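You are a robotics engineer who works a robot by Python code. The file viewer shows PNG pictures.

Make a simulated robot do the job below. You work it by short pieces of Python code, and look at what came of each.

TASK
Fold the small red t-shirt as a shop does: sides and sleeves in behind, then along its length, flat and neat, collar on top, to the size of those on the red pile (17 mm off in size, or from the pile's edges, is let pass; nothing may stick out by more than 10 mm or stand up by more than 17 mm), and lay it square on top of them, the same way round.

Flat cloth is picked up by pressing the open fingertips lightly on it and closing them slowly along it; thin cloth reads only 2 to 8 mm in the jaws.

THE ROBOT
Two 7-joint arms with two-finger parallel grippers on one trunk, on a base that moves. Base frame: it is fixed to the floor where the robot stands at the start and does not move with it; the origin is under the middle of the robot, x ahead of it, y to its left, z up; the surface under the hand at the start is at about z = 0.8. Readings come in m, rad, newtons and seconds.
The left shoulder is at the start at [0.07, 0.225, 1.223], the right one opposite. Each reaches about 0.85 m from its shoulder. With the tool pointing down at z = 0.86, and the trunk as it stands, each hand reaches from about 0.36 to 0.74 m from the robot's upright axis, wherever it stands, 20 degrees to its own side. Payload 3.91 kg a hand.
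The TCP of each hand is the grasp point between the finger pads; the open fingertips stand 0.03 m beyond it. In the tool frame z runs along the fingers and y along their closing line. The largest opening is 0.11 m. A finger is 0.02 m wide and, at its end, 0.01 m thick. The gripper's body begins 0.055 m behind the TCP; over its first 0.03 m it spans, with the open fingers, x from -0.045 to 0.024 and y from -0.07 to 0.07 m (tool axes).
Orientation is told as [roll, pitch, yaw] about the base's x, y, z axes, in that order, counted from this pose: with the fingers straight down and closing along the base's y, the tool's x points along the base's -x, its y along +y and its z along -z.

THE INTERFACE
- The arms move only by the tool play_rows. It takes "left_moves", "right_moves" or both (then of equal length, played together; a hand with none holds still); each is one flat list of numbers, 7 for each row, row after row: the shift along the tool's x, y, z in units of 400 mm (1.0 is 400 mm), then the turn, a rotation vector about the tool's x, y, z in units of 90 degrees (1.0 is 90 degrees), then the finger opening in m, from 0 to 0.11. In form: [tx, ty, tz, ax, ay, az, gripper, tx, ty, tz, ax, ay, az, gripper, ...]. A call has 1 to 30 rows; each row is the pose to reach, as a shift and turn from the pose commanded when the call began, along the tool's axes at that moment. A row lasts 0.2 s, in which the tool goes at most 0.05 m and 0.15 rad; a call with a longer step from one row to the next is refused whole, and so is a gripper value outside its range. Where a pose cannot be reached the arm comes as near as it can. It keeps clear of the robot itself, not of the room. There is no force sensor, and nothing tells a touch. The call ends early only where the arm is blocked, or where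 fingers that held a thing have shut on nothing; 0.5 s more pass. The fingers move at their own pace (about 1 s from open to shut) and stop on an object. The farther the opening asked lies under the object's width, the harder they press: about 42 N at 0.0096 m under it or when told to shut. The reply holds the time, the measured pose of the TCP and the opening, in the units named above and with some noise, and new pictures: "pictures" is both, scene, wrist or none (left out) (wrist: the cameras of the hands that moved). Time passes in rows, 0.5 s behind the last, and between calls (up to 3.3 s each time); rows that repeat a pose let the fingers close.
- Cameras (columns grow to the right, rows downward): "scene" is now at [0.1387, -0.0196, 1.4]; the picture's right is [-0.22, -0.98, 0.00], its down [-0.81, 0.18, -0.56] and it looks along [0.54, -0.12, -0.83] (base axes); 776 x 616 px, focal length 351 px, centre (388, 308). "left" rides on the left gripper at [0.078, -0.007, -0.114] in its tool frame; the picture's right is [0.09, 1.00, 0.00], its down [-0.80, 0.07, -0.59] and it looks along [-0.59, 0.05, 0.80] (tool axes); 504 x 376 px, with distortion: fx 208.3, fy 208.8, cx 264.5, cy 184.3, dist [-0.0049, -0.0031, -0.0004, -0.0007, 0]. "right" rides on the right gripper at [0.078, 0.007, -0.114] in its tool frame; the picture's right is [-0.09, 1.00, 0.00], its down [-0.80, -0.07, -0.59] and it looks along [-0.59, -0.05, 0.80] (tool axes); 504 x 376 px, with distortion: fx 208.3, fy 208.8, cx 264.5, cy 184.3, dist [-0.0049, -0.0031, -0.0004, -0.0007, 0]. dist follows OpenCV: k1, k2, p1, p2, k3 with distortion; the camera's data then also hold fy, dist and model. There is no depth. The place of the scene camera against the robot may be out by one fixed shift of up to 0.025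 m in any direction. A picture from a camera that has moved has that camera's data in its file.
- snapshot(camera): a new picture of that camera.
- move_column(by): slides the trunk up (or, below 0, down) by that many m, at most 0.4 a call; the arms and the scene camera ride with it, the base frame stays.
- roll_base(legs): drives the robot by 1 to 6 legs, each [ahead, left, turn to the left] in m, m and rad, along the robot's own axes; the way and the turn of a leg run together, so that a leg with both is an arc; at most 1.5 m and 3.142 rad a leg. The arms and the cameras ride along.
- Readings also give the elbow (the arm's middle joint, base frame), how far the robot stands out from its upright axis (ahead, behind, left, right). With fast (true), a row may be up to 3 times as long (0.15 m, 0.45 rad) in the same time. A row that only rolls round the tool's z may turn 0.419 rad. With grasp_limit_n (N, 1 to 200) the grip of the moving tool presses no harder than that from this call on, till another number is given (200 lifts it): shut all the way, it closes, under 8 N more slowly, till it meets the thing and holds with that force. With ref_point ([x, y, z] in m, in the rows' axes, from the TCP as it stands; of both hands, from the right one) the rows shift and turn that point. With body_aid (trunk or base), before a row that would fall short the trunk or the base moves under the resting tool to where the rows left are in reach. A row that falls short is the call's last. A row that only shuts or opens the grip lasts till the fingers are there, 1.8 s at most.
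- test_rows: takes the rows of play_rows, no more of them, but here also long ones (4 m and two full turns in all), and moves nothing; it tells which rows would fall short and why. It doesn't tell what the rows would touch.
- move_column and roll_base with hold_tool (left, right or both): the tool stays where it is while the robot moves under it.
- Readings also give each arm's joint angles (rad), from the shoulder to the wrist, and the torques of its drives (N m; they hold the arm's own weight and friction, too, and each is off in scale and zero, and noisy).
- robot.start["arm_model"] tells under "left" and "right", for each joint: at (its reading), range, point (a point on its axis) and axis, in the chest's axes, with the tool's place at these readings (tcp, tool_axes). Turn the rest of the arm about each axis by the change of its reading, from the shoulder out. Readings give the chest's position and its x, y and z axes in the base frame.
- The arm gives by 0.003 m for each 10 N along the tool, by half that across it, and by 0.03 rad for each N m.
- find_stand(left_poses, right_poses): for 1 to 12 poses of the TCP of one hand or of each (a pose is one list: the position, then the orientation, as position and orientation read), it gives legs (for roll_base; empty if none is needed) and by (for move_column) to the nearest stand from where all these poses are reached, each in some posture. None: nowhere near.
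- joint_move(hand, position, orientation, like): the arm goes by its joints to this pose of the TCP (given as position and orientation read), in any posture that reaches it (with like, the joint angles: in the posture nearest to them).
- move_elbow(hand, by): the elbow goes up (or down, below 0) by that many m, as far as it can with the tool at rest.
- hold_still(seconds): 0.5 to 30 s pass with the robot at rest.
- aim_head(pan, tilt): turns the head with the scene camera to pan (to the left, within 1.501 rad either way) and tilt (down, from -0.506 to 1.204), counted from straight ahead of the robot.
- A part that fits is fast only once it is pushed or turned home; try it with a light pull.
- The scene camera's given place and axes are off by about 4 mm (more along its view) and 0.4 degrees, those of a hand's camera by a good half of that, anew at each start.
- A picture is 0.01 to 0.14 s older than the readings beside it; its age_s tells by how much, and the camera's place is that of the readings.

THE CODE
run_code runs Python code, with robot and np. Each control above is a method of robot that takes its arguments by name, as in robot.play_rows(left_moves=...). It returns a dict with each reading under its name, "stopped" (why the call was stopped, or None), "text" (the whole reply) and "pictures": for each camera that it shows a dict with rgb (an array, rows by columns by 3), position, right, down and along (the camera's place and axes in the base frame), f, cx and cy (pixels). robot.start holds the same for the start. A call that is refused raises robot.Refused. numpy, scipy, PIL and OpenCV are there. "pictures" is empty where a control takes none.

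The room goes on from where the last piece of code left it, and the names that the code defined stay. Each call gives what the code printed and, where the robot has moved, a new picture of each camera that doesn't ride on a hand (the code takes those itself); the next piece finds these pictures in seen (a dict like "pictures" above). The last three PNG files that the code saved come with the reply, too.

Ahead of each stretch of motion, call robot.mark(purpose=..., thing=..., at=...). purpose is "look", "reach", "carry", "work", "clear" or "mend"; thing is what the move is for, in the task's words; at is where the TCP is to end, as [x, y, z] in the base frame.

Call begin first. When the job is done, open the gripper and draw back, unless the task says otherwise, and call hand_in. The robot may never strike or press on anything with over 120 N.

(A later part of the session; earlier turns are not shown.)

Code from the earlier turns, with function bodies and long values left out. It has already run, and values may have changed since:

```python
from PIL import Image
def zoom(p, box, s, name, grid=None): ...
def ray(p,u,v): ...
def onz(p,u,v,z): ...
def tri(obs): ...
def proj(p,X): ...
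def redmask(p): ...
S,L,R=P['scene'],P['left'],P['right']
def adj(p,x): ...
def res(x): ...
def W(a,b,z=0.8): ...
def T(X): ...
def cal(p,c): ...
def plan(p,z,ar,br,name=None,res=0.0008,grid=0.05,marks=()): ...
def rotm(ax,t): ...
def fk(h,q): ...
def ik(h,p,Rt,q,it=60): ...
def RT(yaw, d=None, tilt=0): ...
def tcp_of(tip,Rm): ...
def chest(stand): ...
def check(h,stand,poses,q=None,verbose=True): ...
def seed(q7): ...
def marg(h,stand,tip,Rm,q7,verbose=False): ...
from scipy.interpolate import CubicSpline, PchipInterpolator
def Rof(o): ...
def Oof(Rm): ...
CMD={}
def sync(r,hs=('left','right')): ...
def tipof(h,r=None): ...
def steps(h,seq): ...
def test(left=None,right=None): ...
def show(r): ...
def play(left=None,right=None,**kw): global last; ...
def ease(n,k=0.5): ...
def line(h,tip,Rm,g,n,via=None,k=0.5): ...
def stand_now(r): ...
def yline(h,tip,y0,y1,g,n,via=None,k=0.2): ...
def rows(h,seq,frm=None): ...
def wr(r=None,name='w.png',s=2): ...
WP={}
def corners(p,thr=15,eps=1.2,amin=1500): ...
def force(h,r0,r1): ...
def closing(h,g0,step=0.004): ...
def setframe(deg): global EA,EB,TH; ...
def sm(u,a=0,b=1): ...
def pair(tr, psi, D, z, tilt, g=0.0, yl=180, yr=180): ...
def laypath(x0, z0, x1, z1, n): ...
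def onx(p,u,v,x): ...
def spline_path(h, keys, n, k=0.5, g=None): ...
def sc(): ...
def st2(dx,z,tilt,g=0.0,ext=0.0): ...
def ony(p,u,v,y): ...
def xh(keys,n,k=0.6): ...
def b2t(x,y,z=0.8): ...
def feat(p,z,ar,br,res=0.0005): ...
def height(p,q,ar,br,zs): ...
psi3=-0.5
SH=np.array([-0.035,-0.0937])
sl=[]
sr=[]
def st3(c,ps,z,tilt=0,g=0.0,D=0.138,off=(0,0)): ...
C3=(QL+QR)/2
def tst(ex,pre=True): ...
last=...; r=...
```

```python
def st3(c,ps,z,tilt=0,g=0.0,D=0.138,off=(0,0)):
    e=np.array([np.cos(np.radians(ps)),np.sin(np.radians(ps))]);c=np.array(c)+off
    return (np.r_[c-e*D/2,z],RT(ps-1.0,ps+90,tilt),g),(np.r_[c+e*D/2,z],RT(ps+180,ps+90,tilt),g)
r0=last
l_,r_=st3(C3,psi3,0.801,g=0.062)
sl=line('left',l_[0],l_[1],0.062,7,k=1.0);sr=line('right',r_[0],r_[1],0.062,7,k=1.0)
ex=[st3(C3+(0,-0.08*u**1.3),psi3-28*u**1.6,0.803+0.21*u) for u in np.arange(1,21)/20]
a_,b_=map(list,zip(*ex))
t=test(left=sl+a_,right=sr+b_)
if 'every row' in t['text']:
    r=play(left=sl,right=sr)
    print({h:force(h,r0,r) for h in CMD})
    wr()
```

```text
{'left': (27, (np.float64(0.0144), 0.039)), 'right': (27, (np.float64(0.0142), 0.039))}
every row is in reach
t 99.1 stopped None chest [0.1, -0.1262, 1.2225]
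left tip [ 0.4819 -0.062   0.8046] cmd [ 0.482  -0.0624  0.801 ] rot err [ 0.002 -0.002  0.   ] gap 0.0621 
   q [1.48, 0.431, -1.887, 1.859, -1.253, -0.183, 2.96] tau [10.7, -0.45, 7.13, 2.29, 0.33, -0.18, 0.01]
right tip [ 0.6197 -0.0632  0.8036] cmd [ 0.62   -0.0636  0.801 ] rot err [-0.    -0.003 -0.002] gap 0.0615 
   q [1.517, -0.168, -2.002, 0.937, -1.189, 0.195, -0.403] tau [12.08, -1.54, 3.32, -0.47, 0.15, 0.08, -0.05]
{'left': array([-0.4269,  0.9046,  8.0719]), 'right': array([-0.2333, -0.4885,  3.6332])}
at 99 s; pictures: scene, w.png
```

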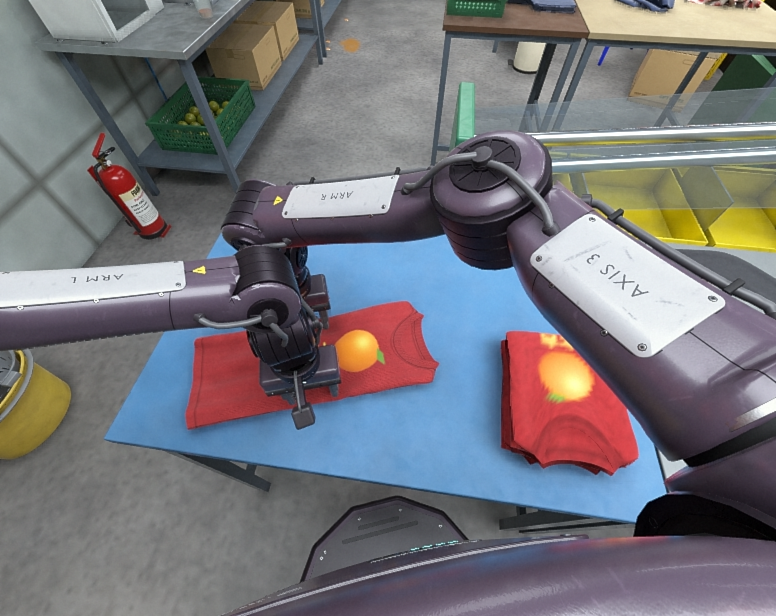

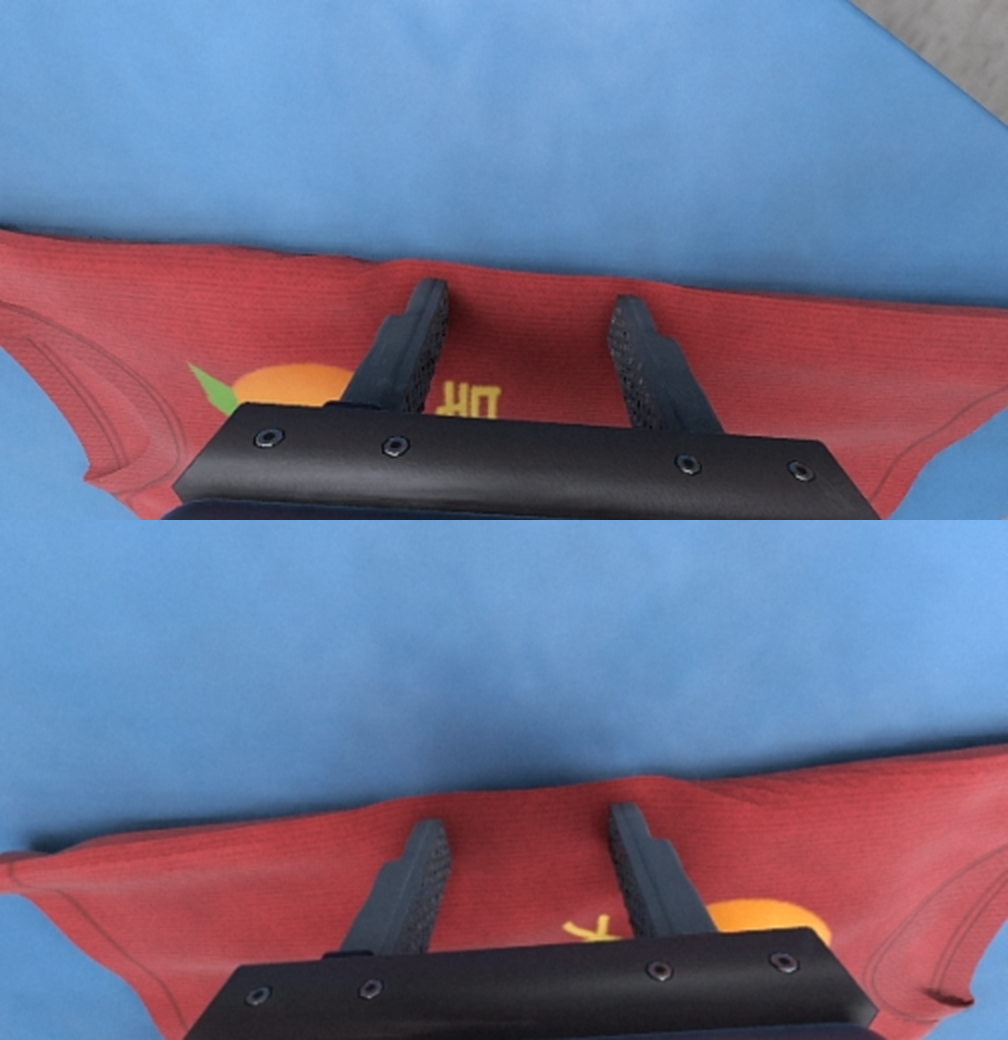

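```python
gs=list(np.arange(0.058,0.017,-0.004))+[0,0,0,0]
seq=[st3(C3,psi3,0.801-0.0006*np.sin(np.pi*(i+1)/len(gs)),g=g,D=0.138+0.002*(i+1)/len(gs)) for i,g in enumerate(gs)]
a_,b_=map(list,zip(*seq))
r=play(left=a_,right=b_)
wr()
Sc=sc();plan(Sc,0.808,(0.4,0.75),(-0.35,0.2),'b.png',res=0.0005)
```

```text
t 119.4 stopped None chest [0.1002, -0.1263, 1.2222]
left tip [ 0.4819 -0.0625  0.8046] cmd [ 0.481  -0.0624  0.801 ] rot err [ 0.002 -0.011 -0.002] gap 0.0088 
   q [1.478, 0.429, -1.885, 1.866, -1.255, -0.195, 2.962] tau [10.17, 0.11, 6.43, 2.19, 0.02, 0.1, 0.01]
right tip [ 0.6204 -0.0629  0.8038] cmd [ 0.621  -0.0636  0.801 ] rot err [-0.003 -0.002  0.005] gap 0.0087 
   q [1.517, -0.175, -2.005, 0.927, -1.192, 0.199, -0.414] tau [11.64, -0.52, 3.11, -0.35, 0.0, -0.05, -0.02]
at 119 s; pictures: scene, w.png, b.png
```

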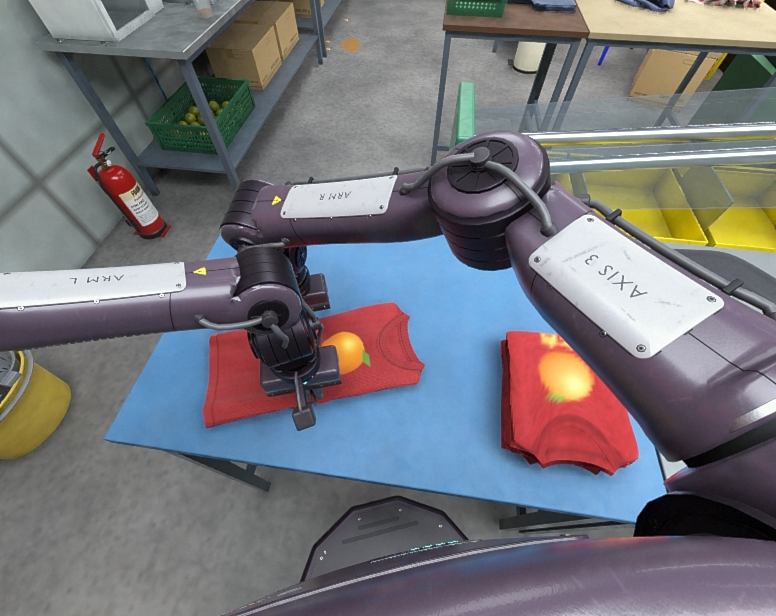

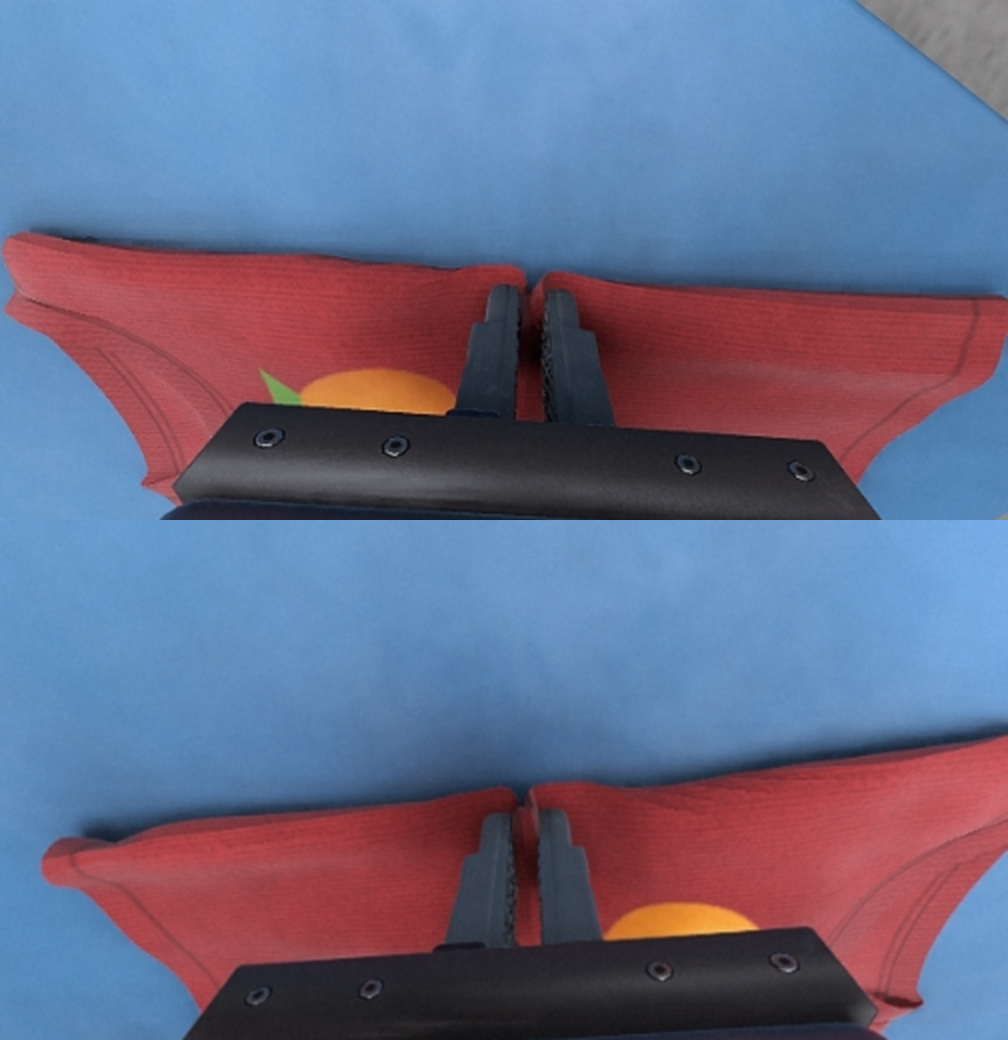

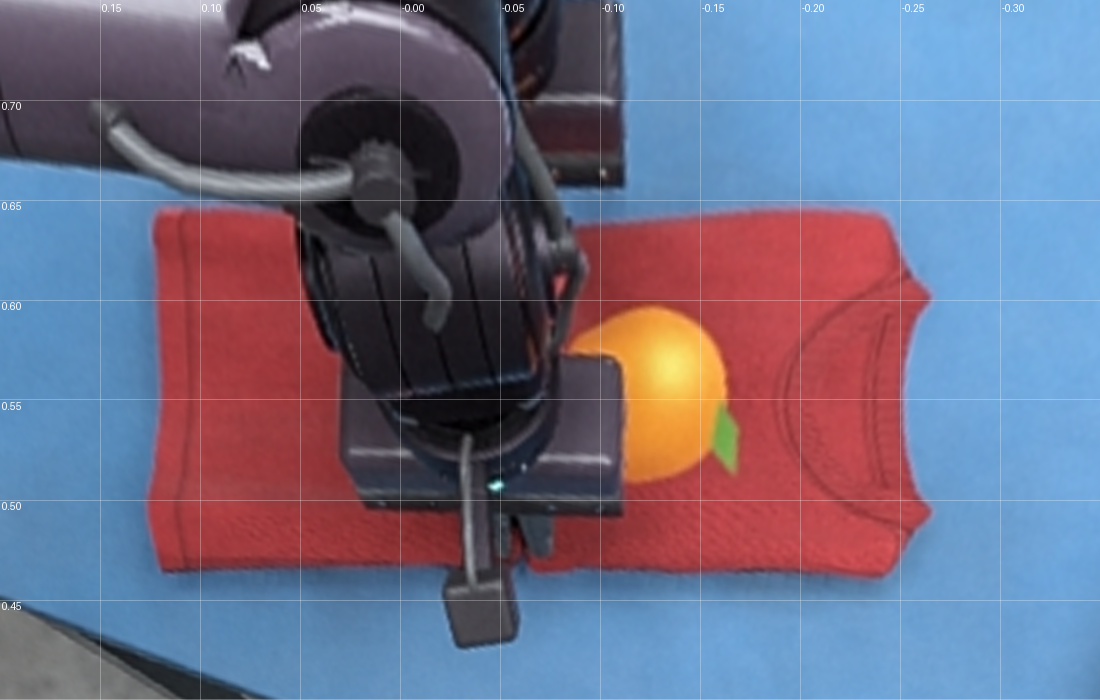

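```python
keys=[(C3[0],C3[1]-0.08*u**1.3,psi3-28*u**1.6,0.801+0.212*u,0) for u in(0,0.2,0.4,0.6,0.8,1.0)]+[(0.53,-0.175,-50,1.06,5),(0.48,-0.2,-70,1.078,11),(0.43,-0.207,-82,1.08,15)]
K=np.array(keys);d=np.linalg.norm(np.diff(K[:,[0,1,3]],axis=0),axis=1)+0.07*np.abs(np.radians(np.diff(K[:,2])));s=np.r_[0,np.cumsum(d)];s/=s[-1]
Kp=PchipInterpolator(s,K)(np.clip(ease(28,0.7),0,1))
seq=[st3(k[:2],k[2],k[3],k[4]+1e-9,D=0.14) for k in Kp]
a_,b_=map(list,zip(*seq))
t=test(left=a_,right=b_)
if 'every row' in t['text']:
    robot.mark(purpose="work",thing="small red t-shirt: fold along its length",at=tcp_of(W(*b_[-1][0]),b_[-1][1]).round(3).tolist())
    r=play(left=a_,right=b_)
    wr()
```

```text
{'left': (28, (np.float64(0.0195), 0.116)), 'right': (28, (np.float64(0.0227), 0.116))}
every row is in reach
t 126.3 stopped None chest [0.1006, -0.1276, 1.2233]
left tip [ 0.4195 -0.1371  1.0805] cmd [ 0.4203 -0.1377  1.08  ] rot err [-0.001  0.002  0.001] gap 0.0053 
   q [2.269, 0.278, -1.806, 1.937, -1.194, 0.864, 1.855] tau [11.46, 2.94, 9.06, -5.11, 0.13, 0.34, -0.09]
right tip [ 0.4393 -0.2755  1.0802] cmd [ 0.4397 -0.2763  1.08  ] rot err [ 0.004  0.003 -0.001] gap 0.0082 
   q [2.55, 0.559, -2.194, 2.108, -1.241, 0.918, 1.222] tau [8.25, -0.88, 4.06, -2.72, -0.18, 0.14, 0.02]
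at 127 s; pictures: scene, w.png
```

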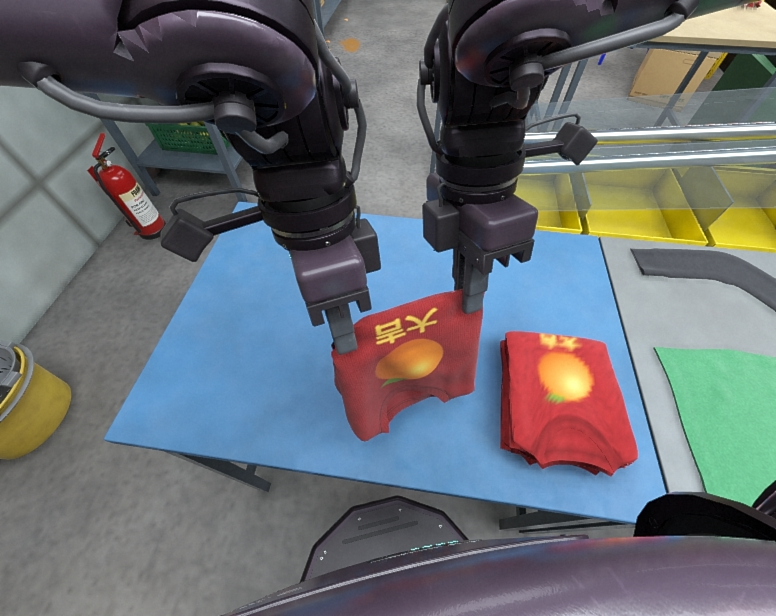

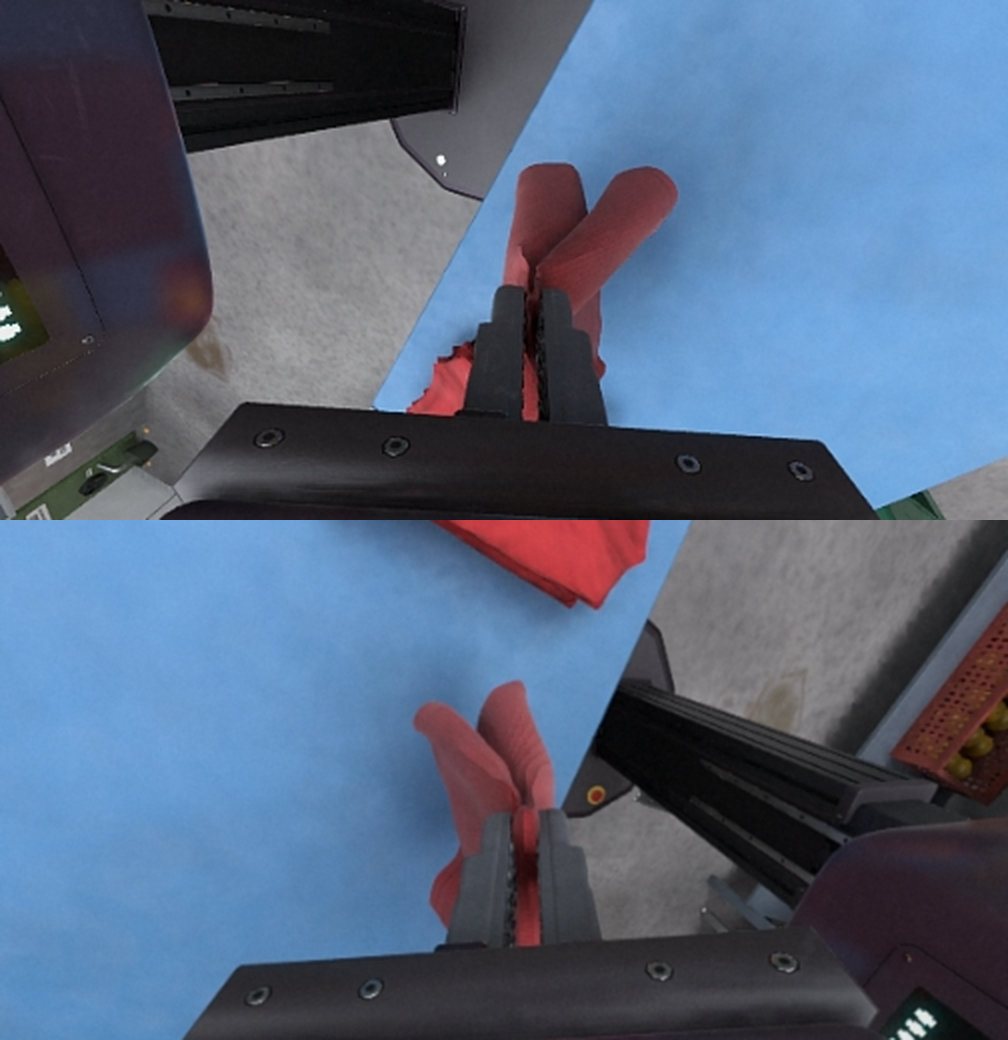

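```python
Sc=sc();Rc=cal(WP['right'],'right');Lc=cal(WP['left'],'left')
zoom(Sc,(310,275,500,455),6,'a.png',10)
zoom(WP['left'],(220,65,360,215),7,'b.png',10)
zoom(WP['right'],(185,65,310,220),7,'c.png',10)
print(Lc['position'],Rc['position'])
```

```text
[ 0.4406 -0.0559  1.2206] [ 0.4807 -0.3496  1.2208]
at 128 s; pictures: a.png, b.png, c.png
```

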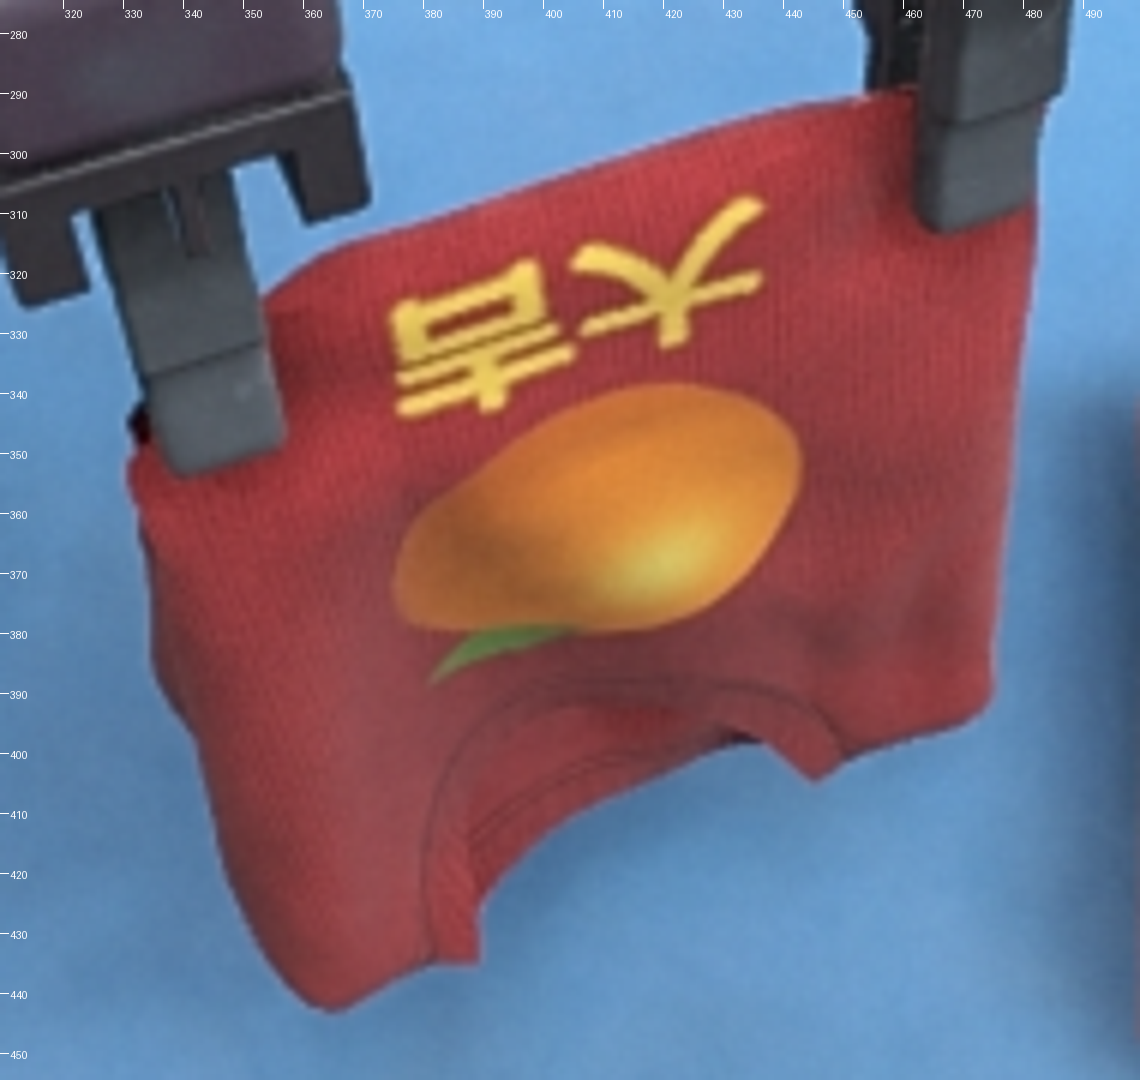

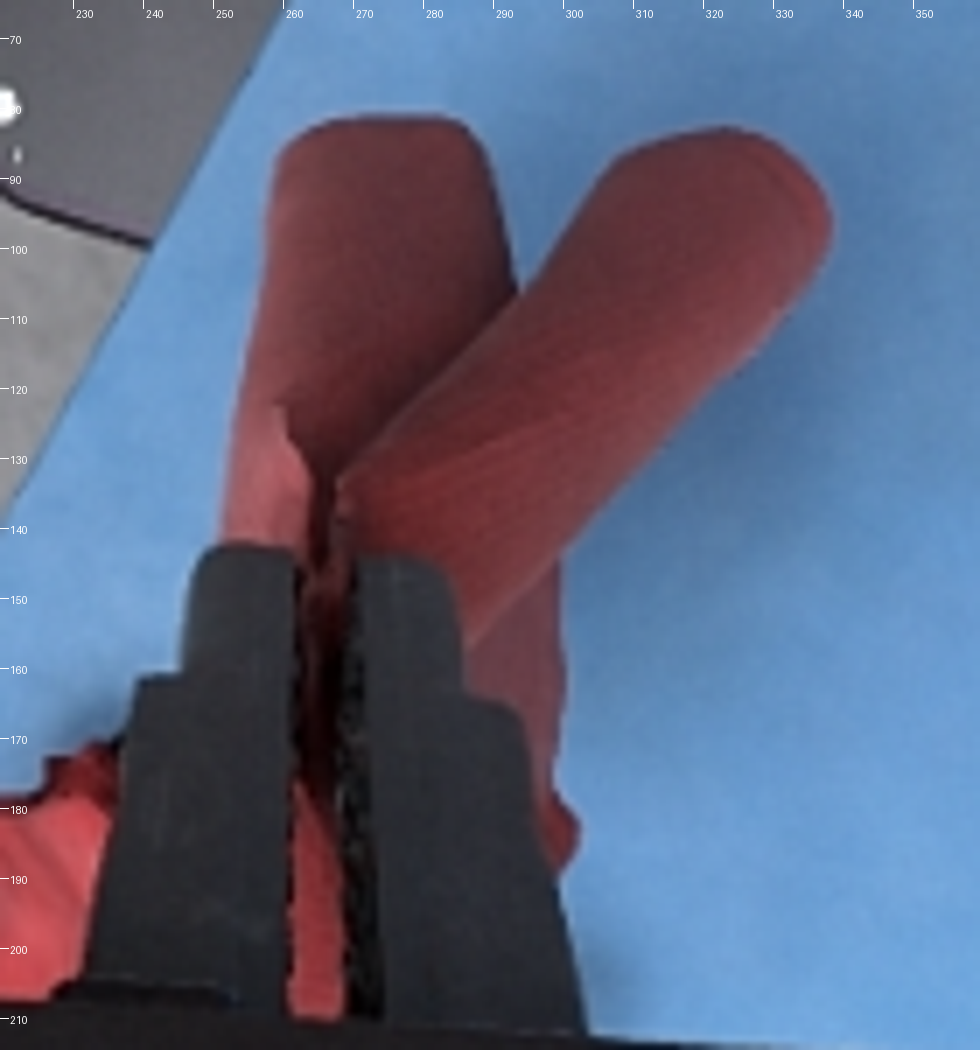

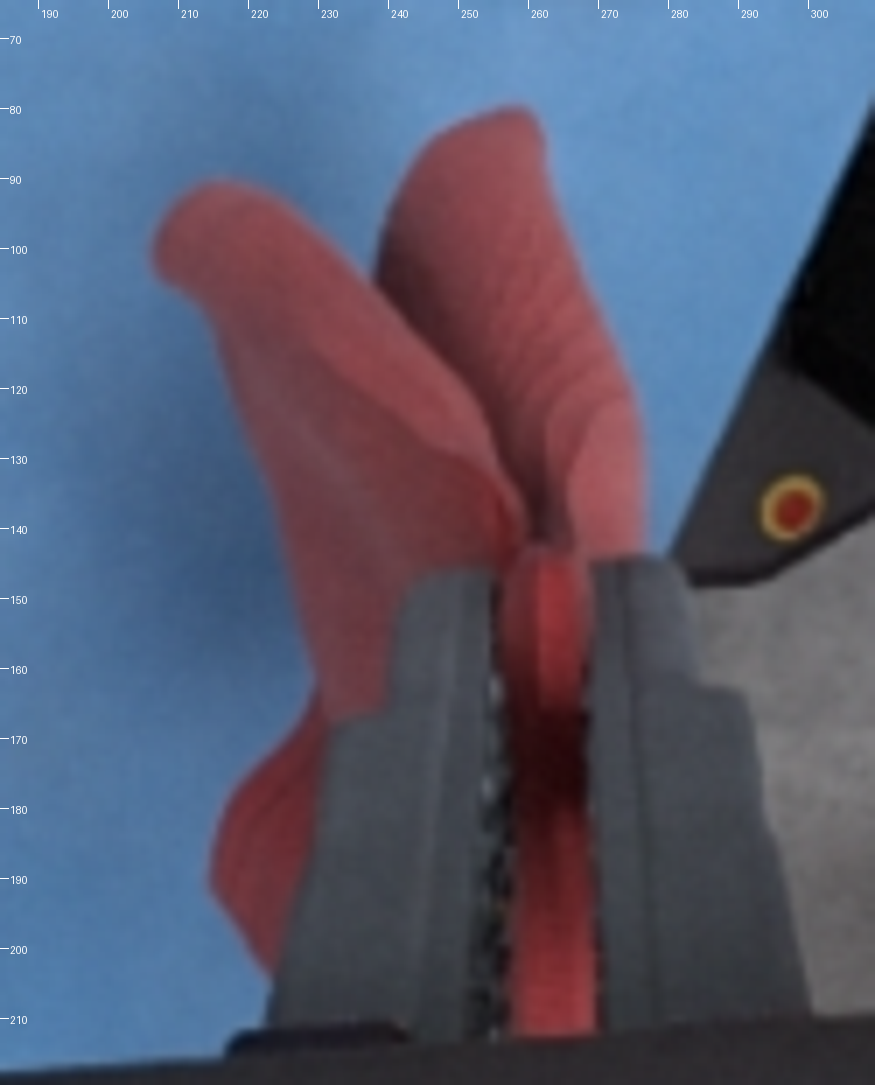

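```python
def loc(X):
    c=(tipof('left')+tipof('right'))/2;e=tipof('right')-tipof('left');e/=np.linalg.norm(e);n=np.array([-e[1],e[0],0]);d=X-c
    return np.array([d@n,d@e,d[2]]).round(3)
for nm,p,uvs in(('L',Lc,[(259,88),(273,81),(288,85),(307,87),(323,83),(338,97),(301,184)]),('R',Rc,[(261,81),(245,85),(226,95),(215,90),(206,100),(214,190)])):
    for uv in uvs: print(nm,uv,loc(onz(p,*uv,0.90)))
print('tri shoulder L',[(loc(x),e) for x,e in[tri([(Lc,264,82),(Sc,365,443)])]])
print('tri shoulder R',[(loc(x),e) for x,e in[tri([(Rc,259,80),(Sc,474,392)])]])
for uv in[(389,435),(445,404.5)]:
    for z in(0.87,0.88,0.89): print('collar tip',loc(onz(Sc,*uv,z)))
setframe(-20.5)
plan(Sc,0.856,(0.35,0.7),(-0.47,-0.13),'b.png',res=0.0004,grid=0.02)
S0=cal(S,'scene');R00=cal(R,'right')
zs=np.arange(0.84,0.875,0.0005)
for nm,ar,br in(('text',(0.59,0.62),(-0.345,-0.265)),('orange',(0.495,0.60),(-0.36,-0.255))): print(nm,height(Sc,R00,ar,br,zs),height(Sc,S0,ar,br,zs),height(S0,R00,ar,br,zs))
setframe(0)
```

```text
L (259, 88) [-0.058 -0.078 -0.18 ]
L (273, 81) [-0.038 -0.09  -0.18 ]
L (288, 85) [-0.016 -0.087 -0.18 ]
L (307, 87) [ 0.011 -0.088 -0.18 ]
L (323, 83) [ 0.032 -0.096 -0.18 ]
L (338, 97) [ 0.056 -0.081 -0.18 ]
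L (301, 184) [ 0.032  0.075 -0.18 ]
R (261, 81) [-0.046  0.089 -0.18 ]
R (245, 85) [-0.022  0.087 -0.18 ]
R (226, 95) [ 0.007  0.078 -0.18 ]
R (215, 90) [ 0.021  0.087 -0.18 ]
R (206, 100) [ 0.036  0.075 -0.18 ]
R (214, 190) [ 0.061 -0.08  -0.18 ]
tri shoulder L [(array([-0.055, -0.082, -0.197]), [0.0021, 0.0021])]
tri shoulder R [(array([-0.045,  0.092, -0.18 ]), [0.0023, 0.0023])]
collar tip [-0.053 -0.043 -0.21 ]
collar tip [-0.055 -0.044 -0.2  ]
collar tip [-0.058 -0.045 -0.19 ]
collar tip [-0.041  0.054 -0.21 ]
collar tip [-0.044  0.051 -0.2  ]
collar tip [-0.046  0.048 -0.19 ]
text (np.float64(0.8475), np.float64(0.999)) (np.float64(0.8575), np.float64(0.998)) (np.float64(0.8545), np.float64(0.997))
orange (np.float64(0.8495), np.float64(0.999)) (np.float64(0.8575), np.float64(0.999)) (np.float64(0.8545), np.float64(0.999))
at 128 s; pictures: b.png
```

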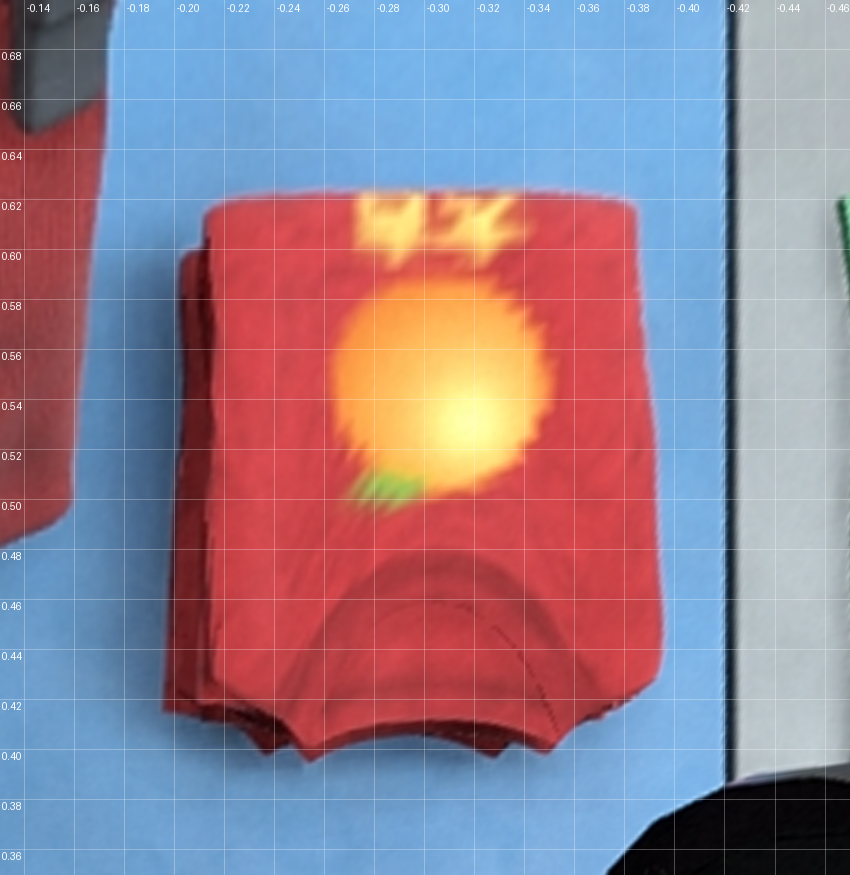

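```python
setframe(-20.5)
cur=stand_now(last);print(cur)
BC=-0.301
def st4(a,z,tilt,g=0.0,b=None,ps=-90,D=0.14): return st3((a,BC if b is None else b),ps,z,tilt+1e-9,g,D)
def virt(seq,stand):
    c1,R1_=chest(stand);c0,R0c=chest(cur);M=R0c@R1_.T
    return [tuple((T(c0+M@(W(*t)-c1)),M@Rm,g) for t,Rm,g in pr_) for pr_ in seq]
lay=[st4(0.38,1.075,22),st4(0.355,1.06,26),st4(0.35,1.035,27),st4(0.39,1.027,27),st4(0.43,1.023,27),st4(0.47,0.995,27),st4(0.51,0.957,27),st4(0.55,0.917,27),st4(0.58,0.888,27),st4(0.602,0.87,27),st4(0.617,0.882,21),st4(0.627,0.897,15),st4(0.63,0.93,5)]
for stn in[(0.145,-0.19,-8,cur[3]),(0.135,-0.19,-8,cur[3]),(0.155,-0.19,-8,cur[3]),(0.145,-0.20,-5,cur[3]),(0.145,-0.19,-12,cur[3])]:
    a_,b_=map(list,zip(*virt(lay,stn)));print(stn);test(left=a_,right=b_)
```

```text
(np.float64(0.13491568408709684), np.float64(-0.0842885087933931), np.float64(20.5), np.float64(1.2233))
(0.145, -0.19, -8, np.float64(1.2233))
{'left': (13, (np.float64(0.0819), 0.175)), 'right': (13, (np.float64(0.0819), 0.175))}
every row is in reach
(0.135, -0.19, -8, np.float64(1.2233))
{'left': (13, (np.float64(0.0721), 0.175)), 'right': (13, (np.float64(0.0721), 0.175))}
every row is in reach
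(0.155, -0.19, -8, np.float64(1.2233))
{'left': (13, (np.float64(0.0917), 0.175)), 'right': (13, (np.float64(0.0917), 0.175))}
every row is in reach
(0.145, -0.2, -5, np.float64(1.2233))
{'left': (13, (np.float64(0.0833), 0.175)), 'right': (13, (np.float64(0.0906), 0.175))}
every row is in reach
(0.145, -0.19, -12, np.float64(1.2233))
{'left': (13, (np.float64(0.0847), 0.175)), 'right': (13, (np.float64(0.076), 0.175))}
every row is in reach
at 128 s; pictures: scene
```

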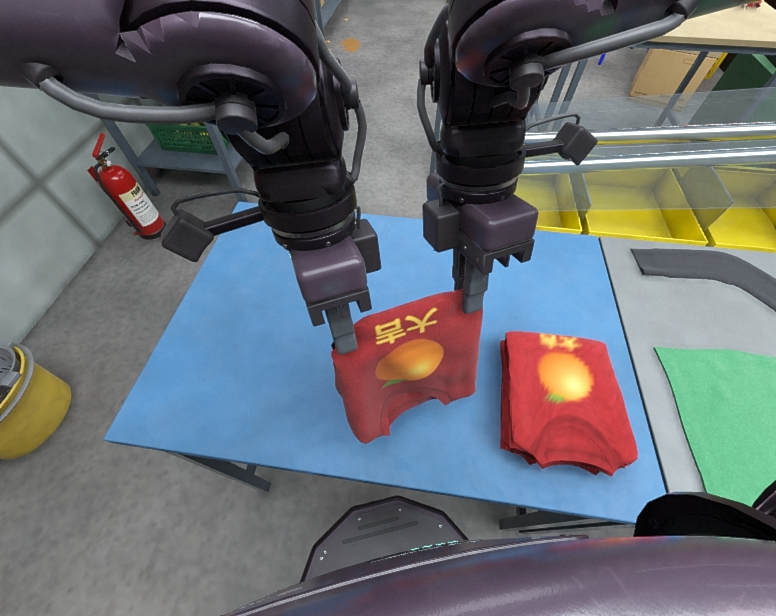

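```python
for z in(0.15,0.3):
    print(z,[np.round(np.linalg.norm(onz(S0,*uv,z)[:2]-[0.0,0.0037]),3) for uv in[(353,505),(395,497),(440,510),(467,540),(313,548),(303,583)]])
print('leg foot',T(onz(S0,524,486,0)),T(onz(S0,529,491,0)),T(onz(Sc,500,523,0)))
for tl in(32,36):
  lay=[st4(0.38,1.075,22),st4(0.355,1.06,26),st4(0.35,1.035,27),st4(0.39,1.027,27),st4(0.43,1.023,28),st4(0.47,0.995,29),st4(0.51,0.957,30),st4(0.55,0.917,tl-1),st4(0.58,0.888,tl),st4(0.602,0.872,tl),st4(0.617,0.882,tl-6),st4(0.627,0.897,tl-12),st4(0.63,0.93,5)]
  for stn in[(0.155,-0.19,-8,cur[3]),(0.165,-0.185,-9,cur[3])]:
    a_,b_=map(list,zip(*virt(lay,stn)));print(tl,stn);test(left=a_,right=b_)
```

```text
0.15 [np.float64(0.276), np.float64(0.268), np.float64(0.274), np.float64(0.268), np.float64(0.273), np.float64(0.261)]
0.3 [np.float64(0.26), np.float64(0.254), np.float64(0.255), np.float64(0.245), np.float64(0.251), np.float64(0.236)]
leg foot [ 0.3768 -0.42    0.    ] [ 0.3629 -0.4364  0.    ] [ 0.3847 -0.4159  0.    ]
32 (0.155, -0.19, -8, np.float64(1.2233))
{'left': (13, (np.float64(0.0917), 0.262)), 'right': (13, (np.float64(0.0917), 0.262))}
every row is in reach
32 (0.165, -0.185, -9, np.float64(1.2233))
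{'left': (13, (np.float64(0.1006), 0.262)), 'right': (13, (np.float64(0.0982), 0.262))}
every row is in reach
36 (0.155, -0.19, -8, np.float64(1.2233))
{'left': (13, (np.float64(0.0917), 0.332)), 'right': (13, (np.float64(0.0917), 0.332))}
left hand would fall short: row 10 (row 10: the arm would meet the other arm; short by 0.008 m and 0.0 rad; another posture of the arm reaches the last pose; with body_aid the robot looks for a place from which the rows are in reach)
right hand would fall short: row 10 (row 10: joint 3, 5 at its end (1 is at the shoulder); short by 0.01 m and 0.0 rad; another posture of the arm reaches the last pose; with body_aid the robot looks for a place from which the rows are in reach)
36 (0.165, -0.185, -9, np.float64(1.2233))
{'left': (13, (np.float64(0.1006), 0.332)), 'right': (13, (np.float64(0.0982), 0.332))}
every row is in reach
at 128 s; pictures: scene
```

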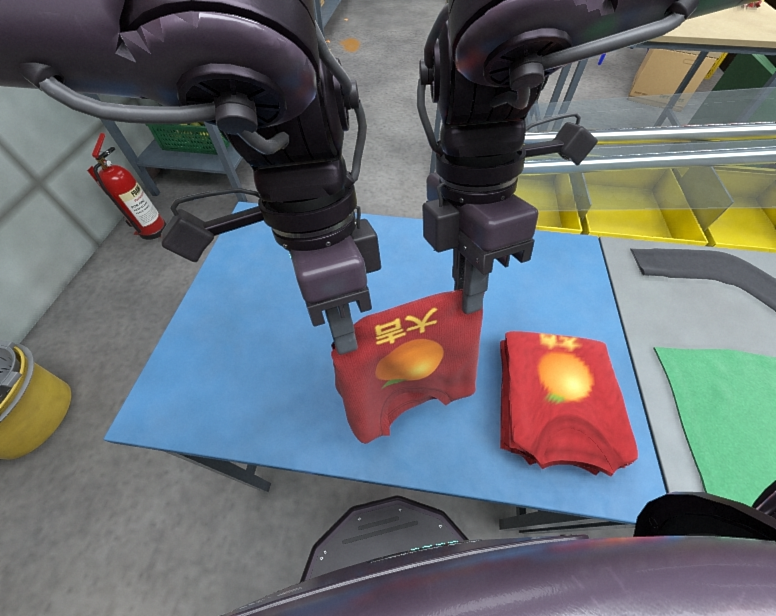

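```python
robot.mark(purpose="carry",thing="small red t-shirt onto the red pile",at=W(0.617,-0.371,0.897).round(3).tolist())
r=robot.roll_base(legs=[[0.0099,-0.1033,-0.515]]);last=r
sync(r);show(r);cur=stand_now(r);print(cur, r['text'][:200])
wr()
```

```text
t 129.9 stopped None chest [0.0824, -0.2326, 1.2233]
left tip [ 0.4724 -0.2485  1.08  ] cmd [ 0.4724 -0.2485  1.08  ] rot err [0. 0. 0.] gap 0.0051 
   q [2.267, 0.276, -1.806, 1.934, -1.194, 0.862, 1.855] tau [11.49, 2.74, 8.94, -5.22, 0.1, 0.26, -0.14]
right tip [ 0.4699 -0.3879  1.0799] cmd [ 0.4699 -0.3879  1.0799] rot err [0. 0. 0.] gap 0.0082 
   q [2.55, 0.56, -2.194, 2.108, -1.241, 0.918, 1.222] tau [8.8, -1.27, 3.98, -2.81, -0.2, 0.22, -0.01]
(np.float64(0.15464002527502008), np.float64(-0.18901286300339715), np.float64(-8.83543911069815), np.float64(1.2233)) clock: 129.9
left_position: [0.3627, -0.4011, 1.109]
left_orientation: [-0.263, -0.003, -1.962]
left_finger_gap: 0.0051
left_joint angles: [2.267, 0.276, -1.806, 1.934, -1.194, 0.862, 1.855]
left_join
at 130 s; pictures: scene, w.png
```

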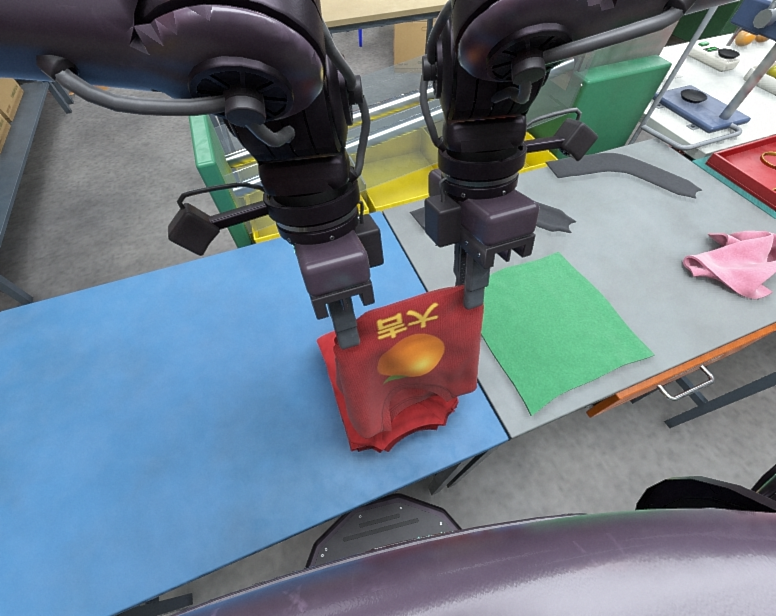

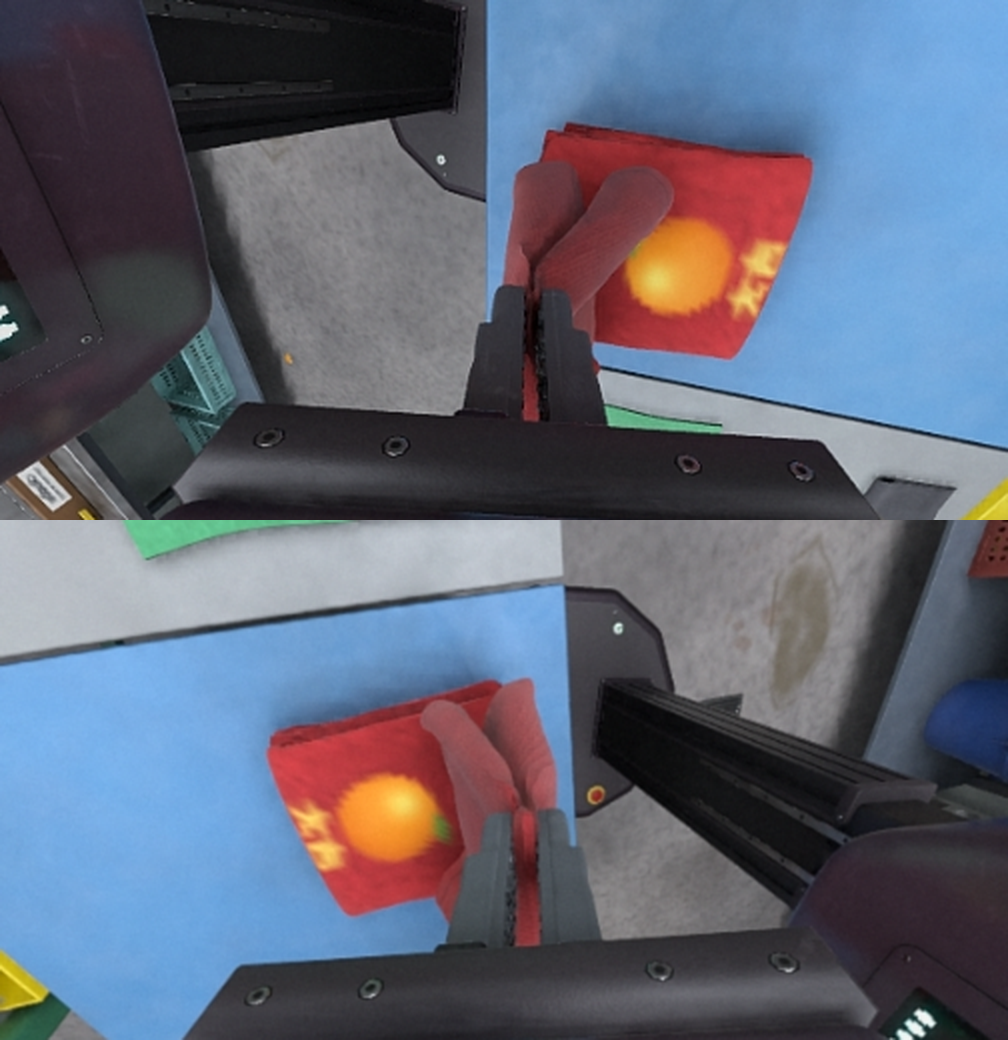

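```python
Rc=cal(WP['right'],'right');Lc=cal(WP['left'],'left')
ims=[plan(p,0.855,(0.35,0.68),(-0.44,-0.16),res=0.0004,grid=0.02) for p in(Lc,Rc)]
im=Image.new('RGB',(ims[0].width*2,ims[0].height))
for i,k in enumerate(ims): im.paste(k,(i*k.width,0))
im.save('a.png')
print(height(Lc,Rc,(0.53,0.62),(-0.36,-0.27),zs))
def path4(keys,n,k=0.6):
    K=np.array(keys,float);d=np.linalg.norm(np.diff(K[:,:3],axis=0),axis=1);s=np.r_[0,np.cumsum(d)];s/=s[-1]
    Kp=PchipInterpolator(s,K)(np.clip(ease(n,k),0,1))
    return map(list,zip(*[st4(q[0],q[2],q[3],b=q[1],ps=q[4]) for q in Kp]))
c=(tipof('left')+tipof('right'))/2
a_,b_=path4([(c[0],c[1],c[2],15,-91),(0.41,-0.307,1.078,20,-90.4),(0.365,BC,1.062,25,-90),(0.352,BC,1.04,27,-90),(0.365,BC,1.028,27,-90),(0.40,BC,1.025,27,-90),(0.44,BC,1.018,28,-90)],20)
t=test(left=a_,right=b_)
```

```text
(np.float64(0.859), np.float64(0.986))
{'left': (20, (np.float64(0.0168), 0.029)), 'right': (20, (np.float64(0.0168), 0.029))}
every row is in reach
at 132 s; pictures: scene, a.png
```

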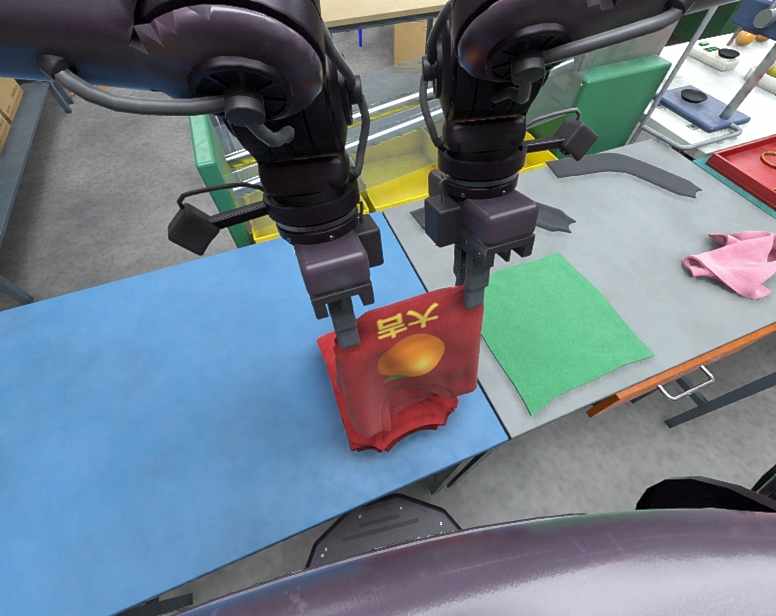

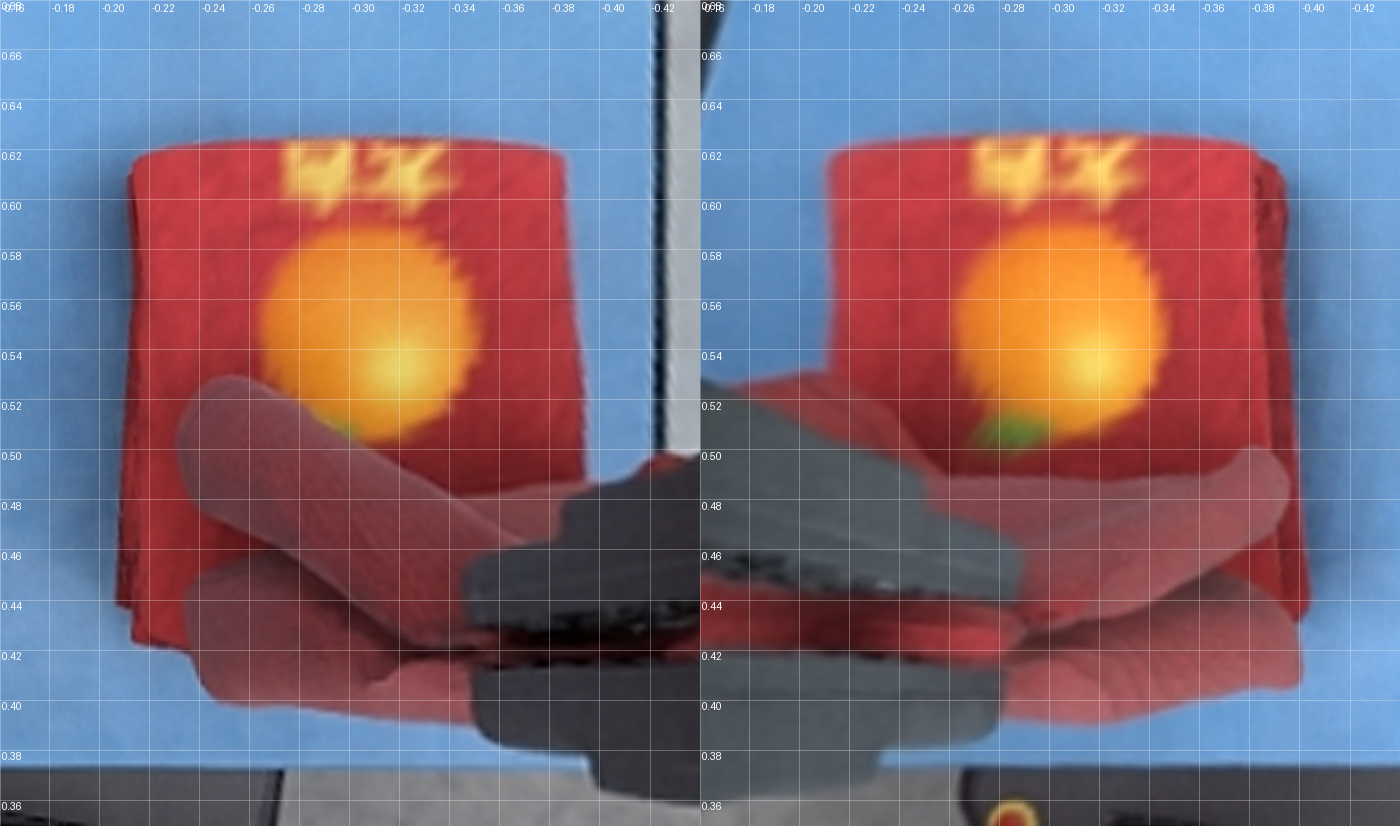

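```python
r=play(left=a_,right=b_)
wr();Sc=sc();zoom(Sc,(290,290,520,500),5,'a.png',10)
```

```text
t 135.9 stopped None chest [0.0836, -0.2318, 1.2232]
left tip [ 0.4404 -0.2302  1.018 ] cmd [ 0.44  -0.231  1.018] rot err [-0.007 -0.001  0.005] gap 0.0051 
   q [2.065, 0.344, -1.868, 1.991, -1.105, 0.836, 1.873] tau [12.4, 1.44, 10.0, -2.4, 0.18, 0.48, -0.04]
right tip [ 0.4407 -0.3695  1.0177] cmd [ 0.44  -0.371  1.018] rot err [0.001 0.003 0.004] gap 0.0082 
   q [2.332, 0.452, -2.227, 2.068, -1.178, 0.939, 1.248] tau [9.64, 0.04, 4.05, -1.7, -0.32, 0.49, 0.0]
at 136 s; pictures: scene, w.png, a.png
```

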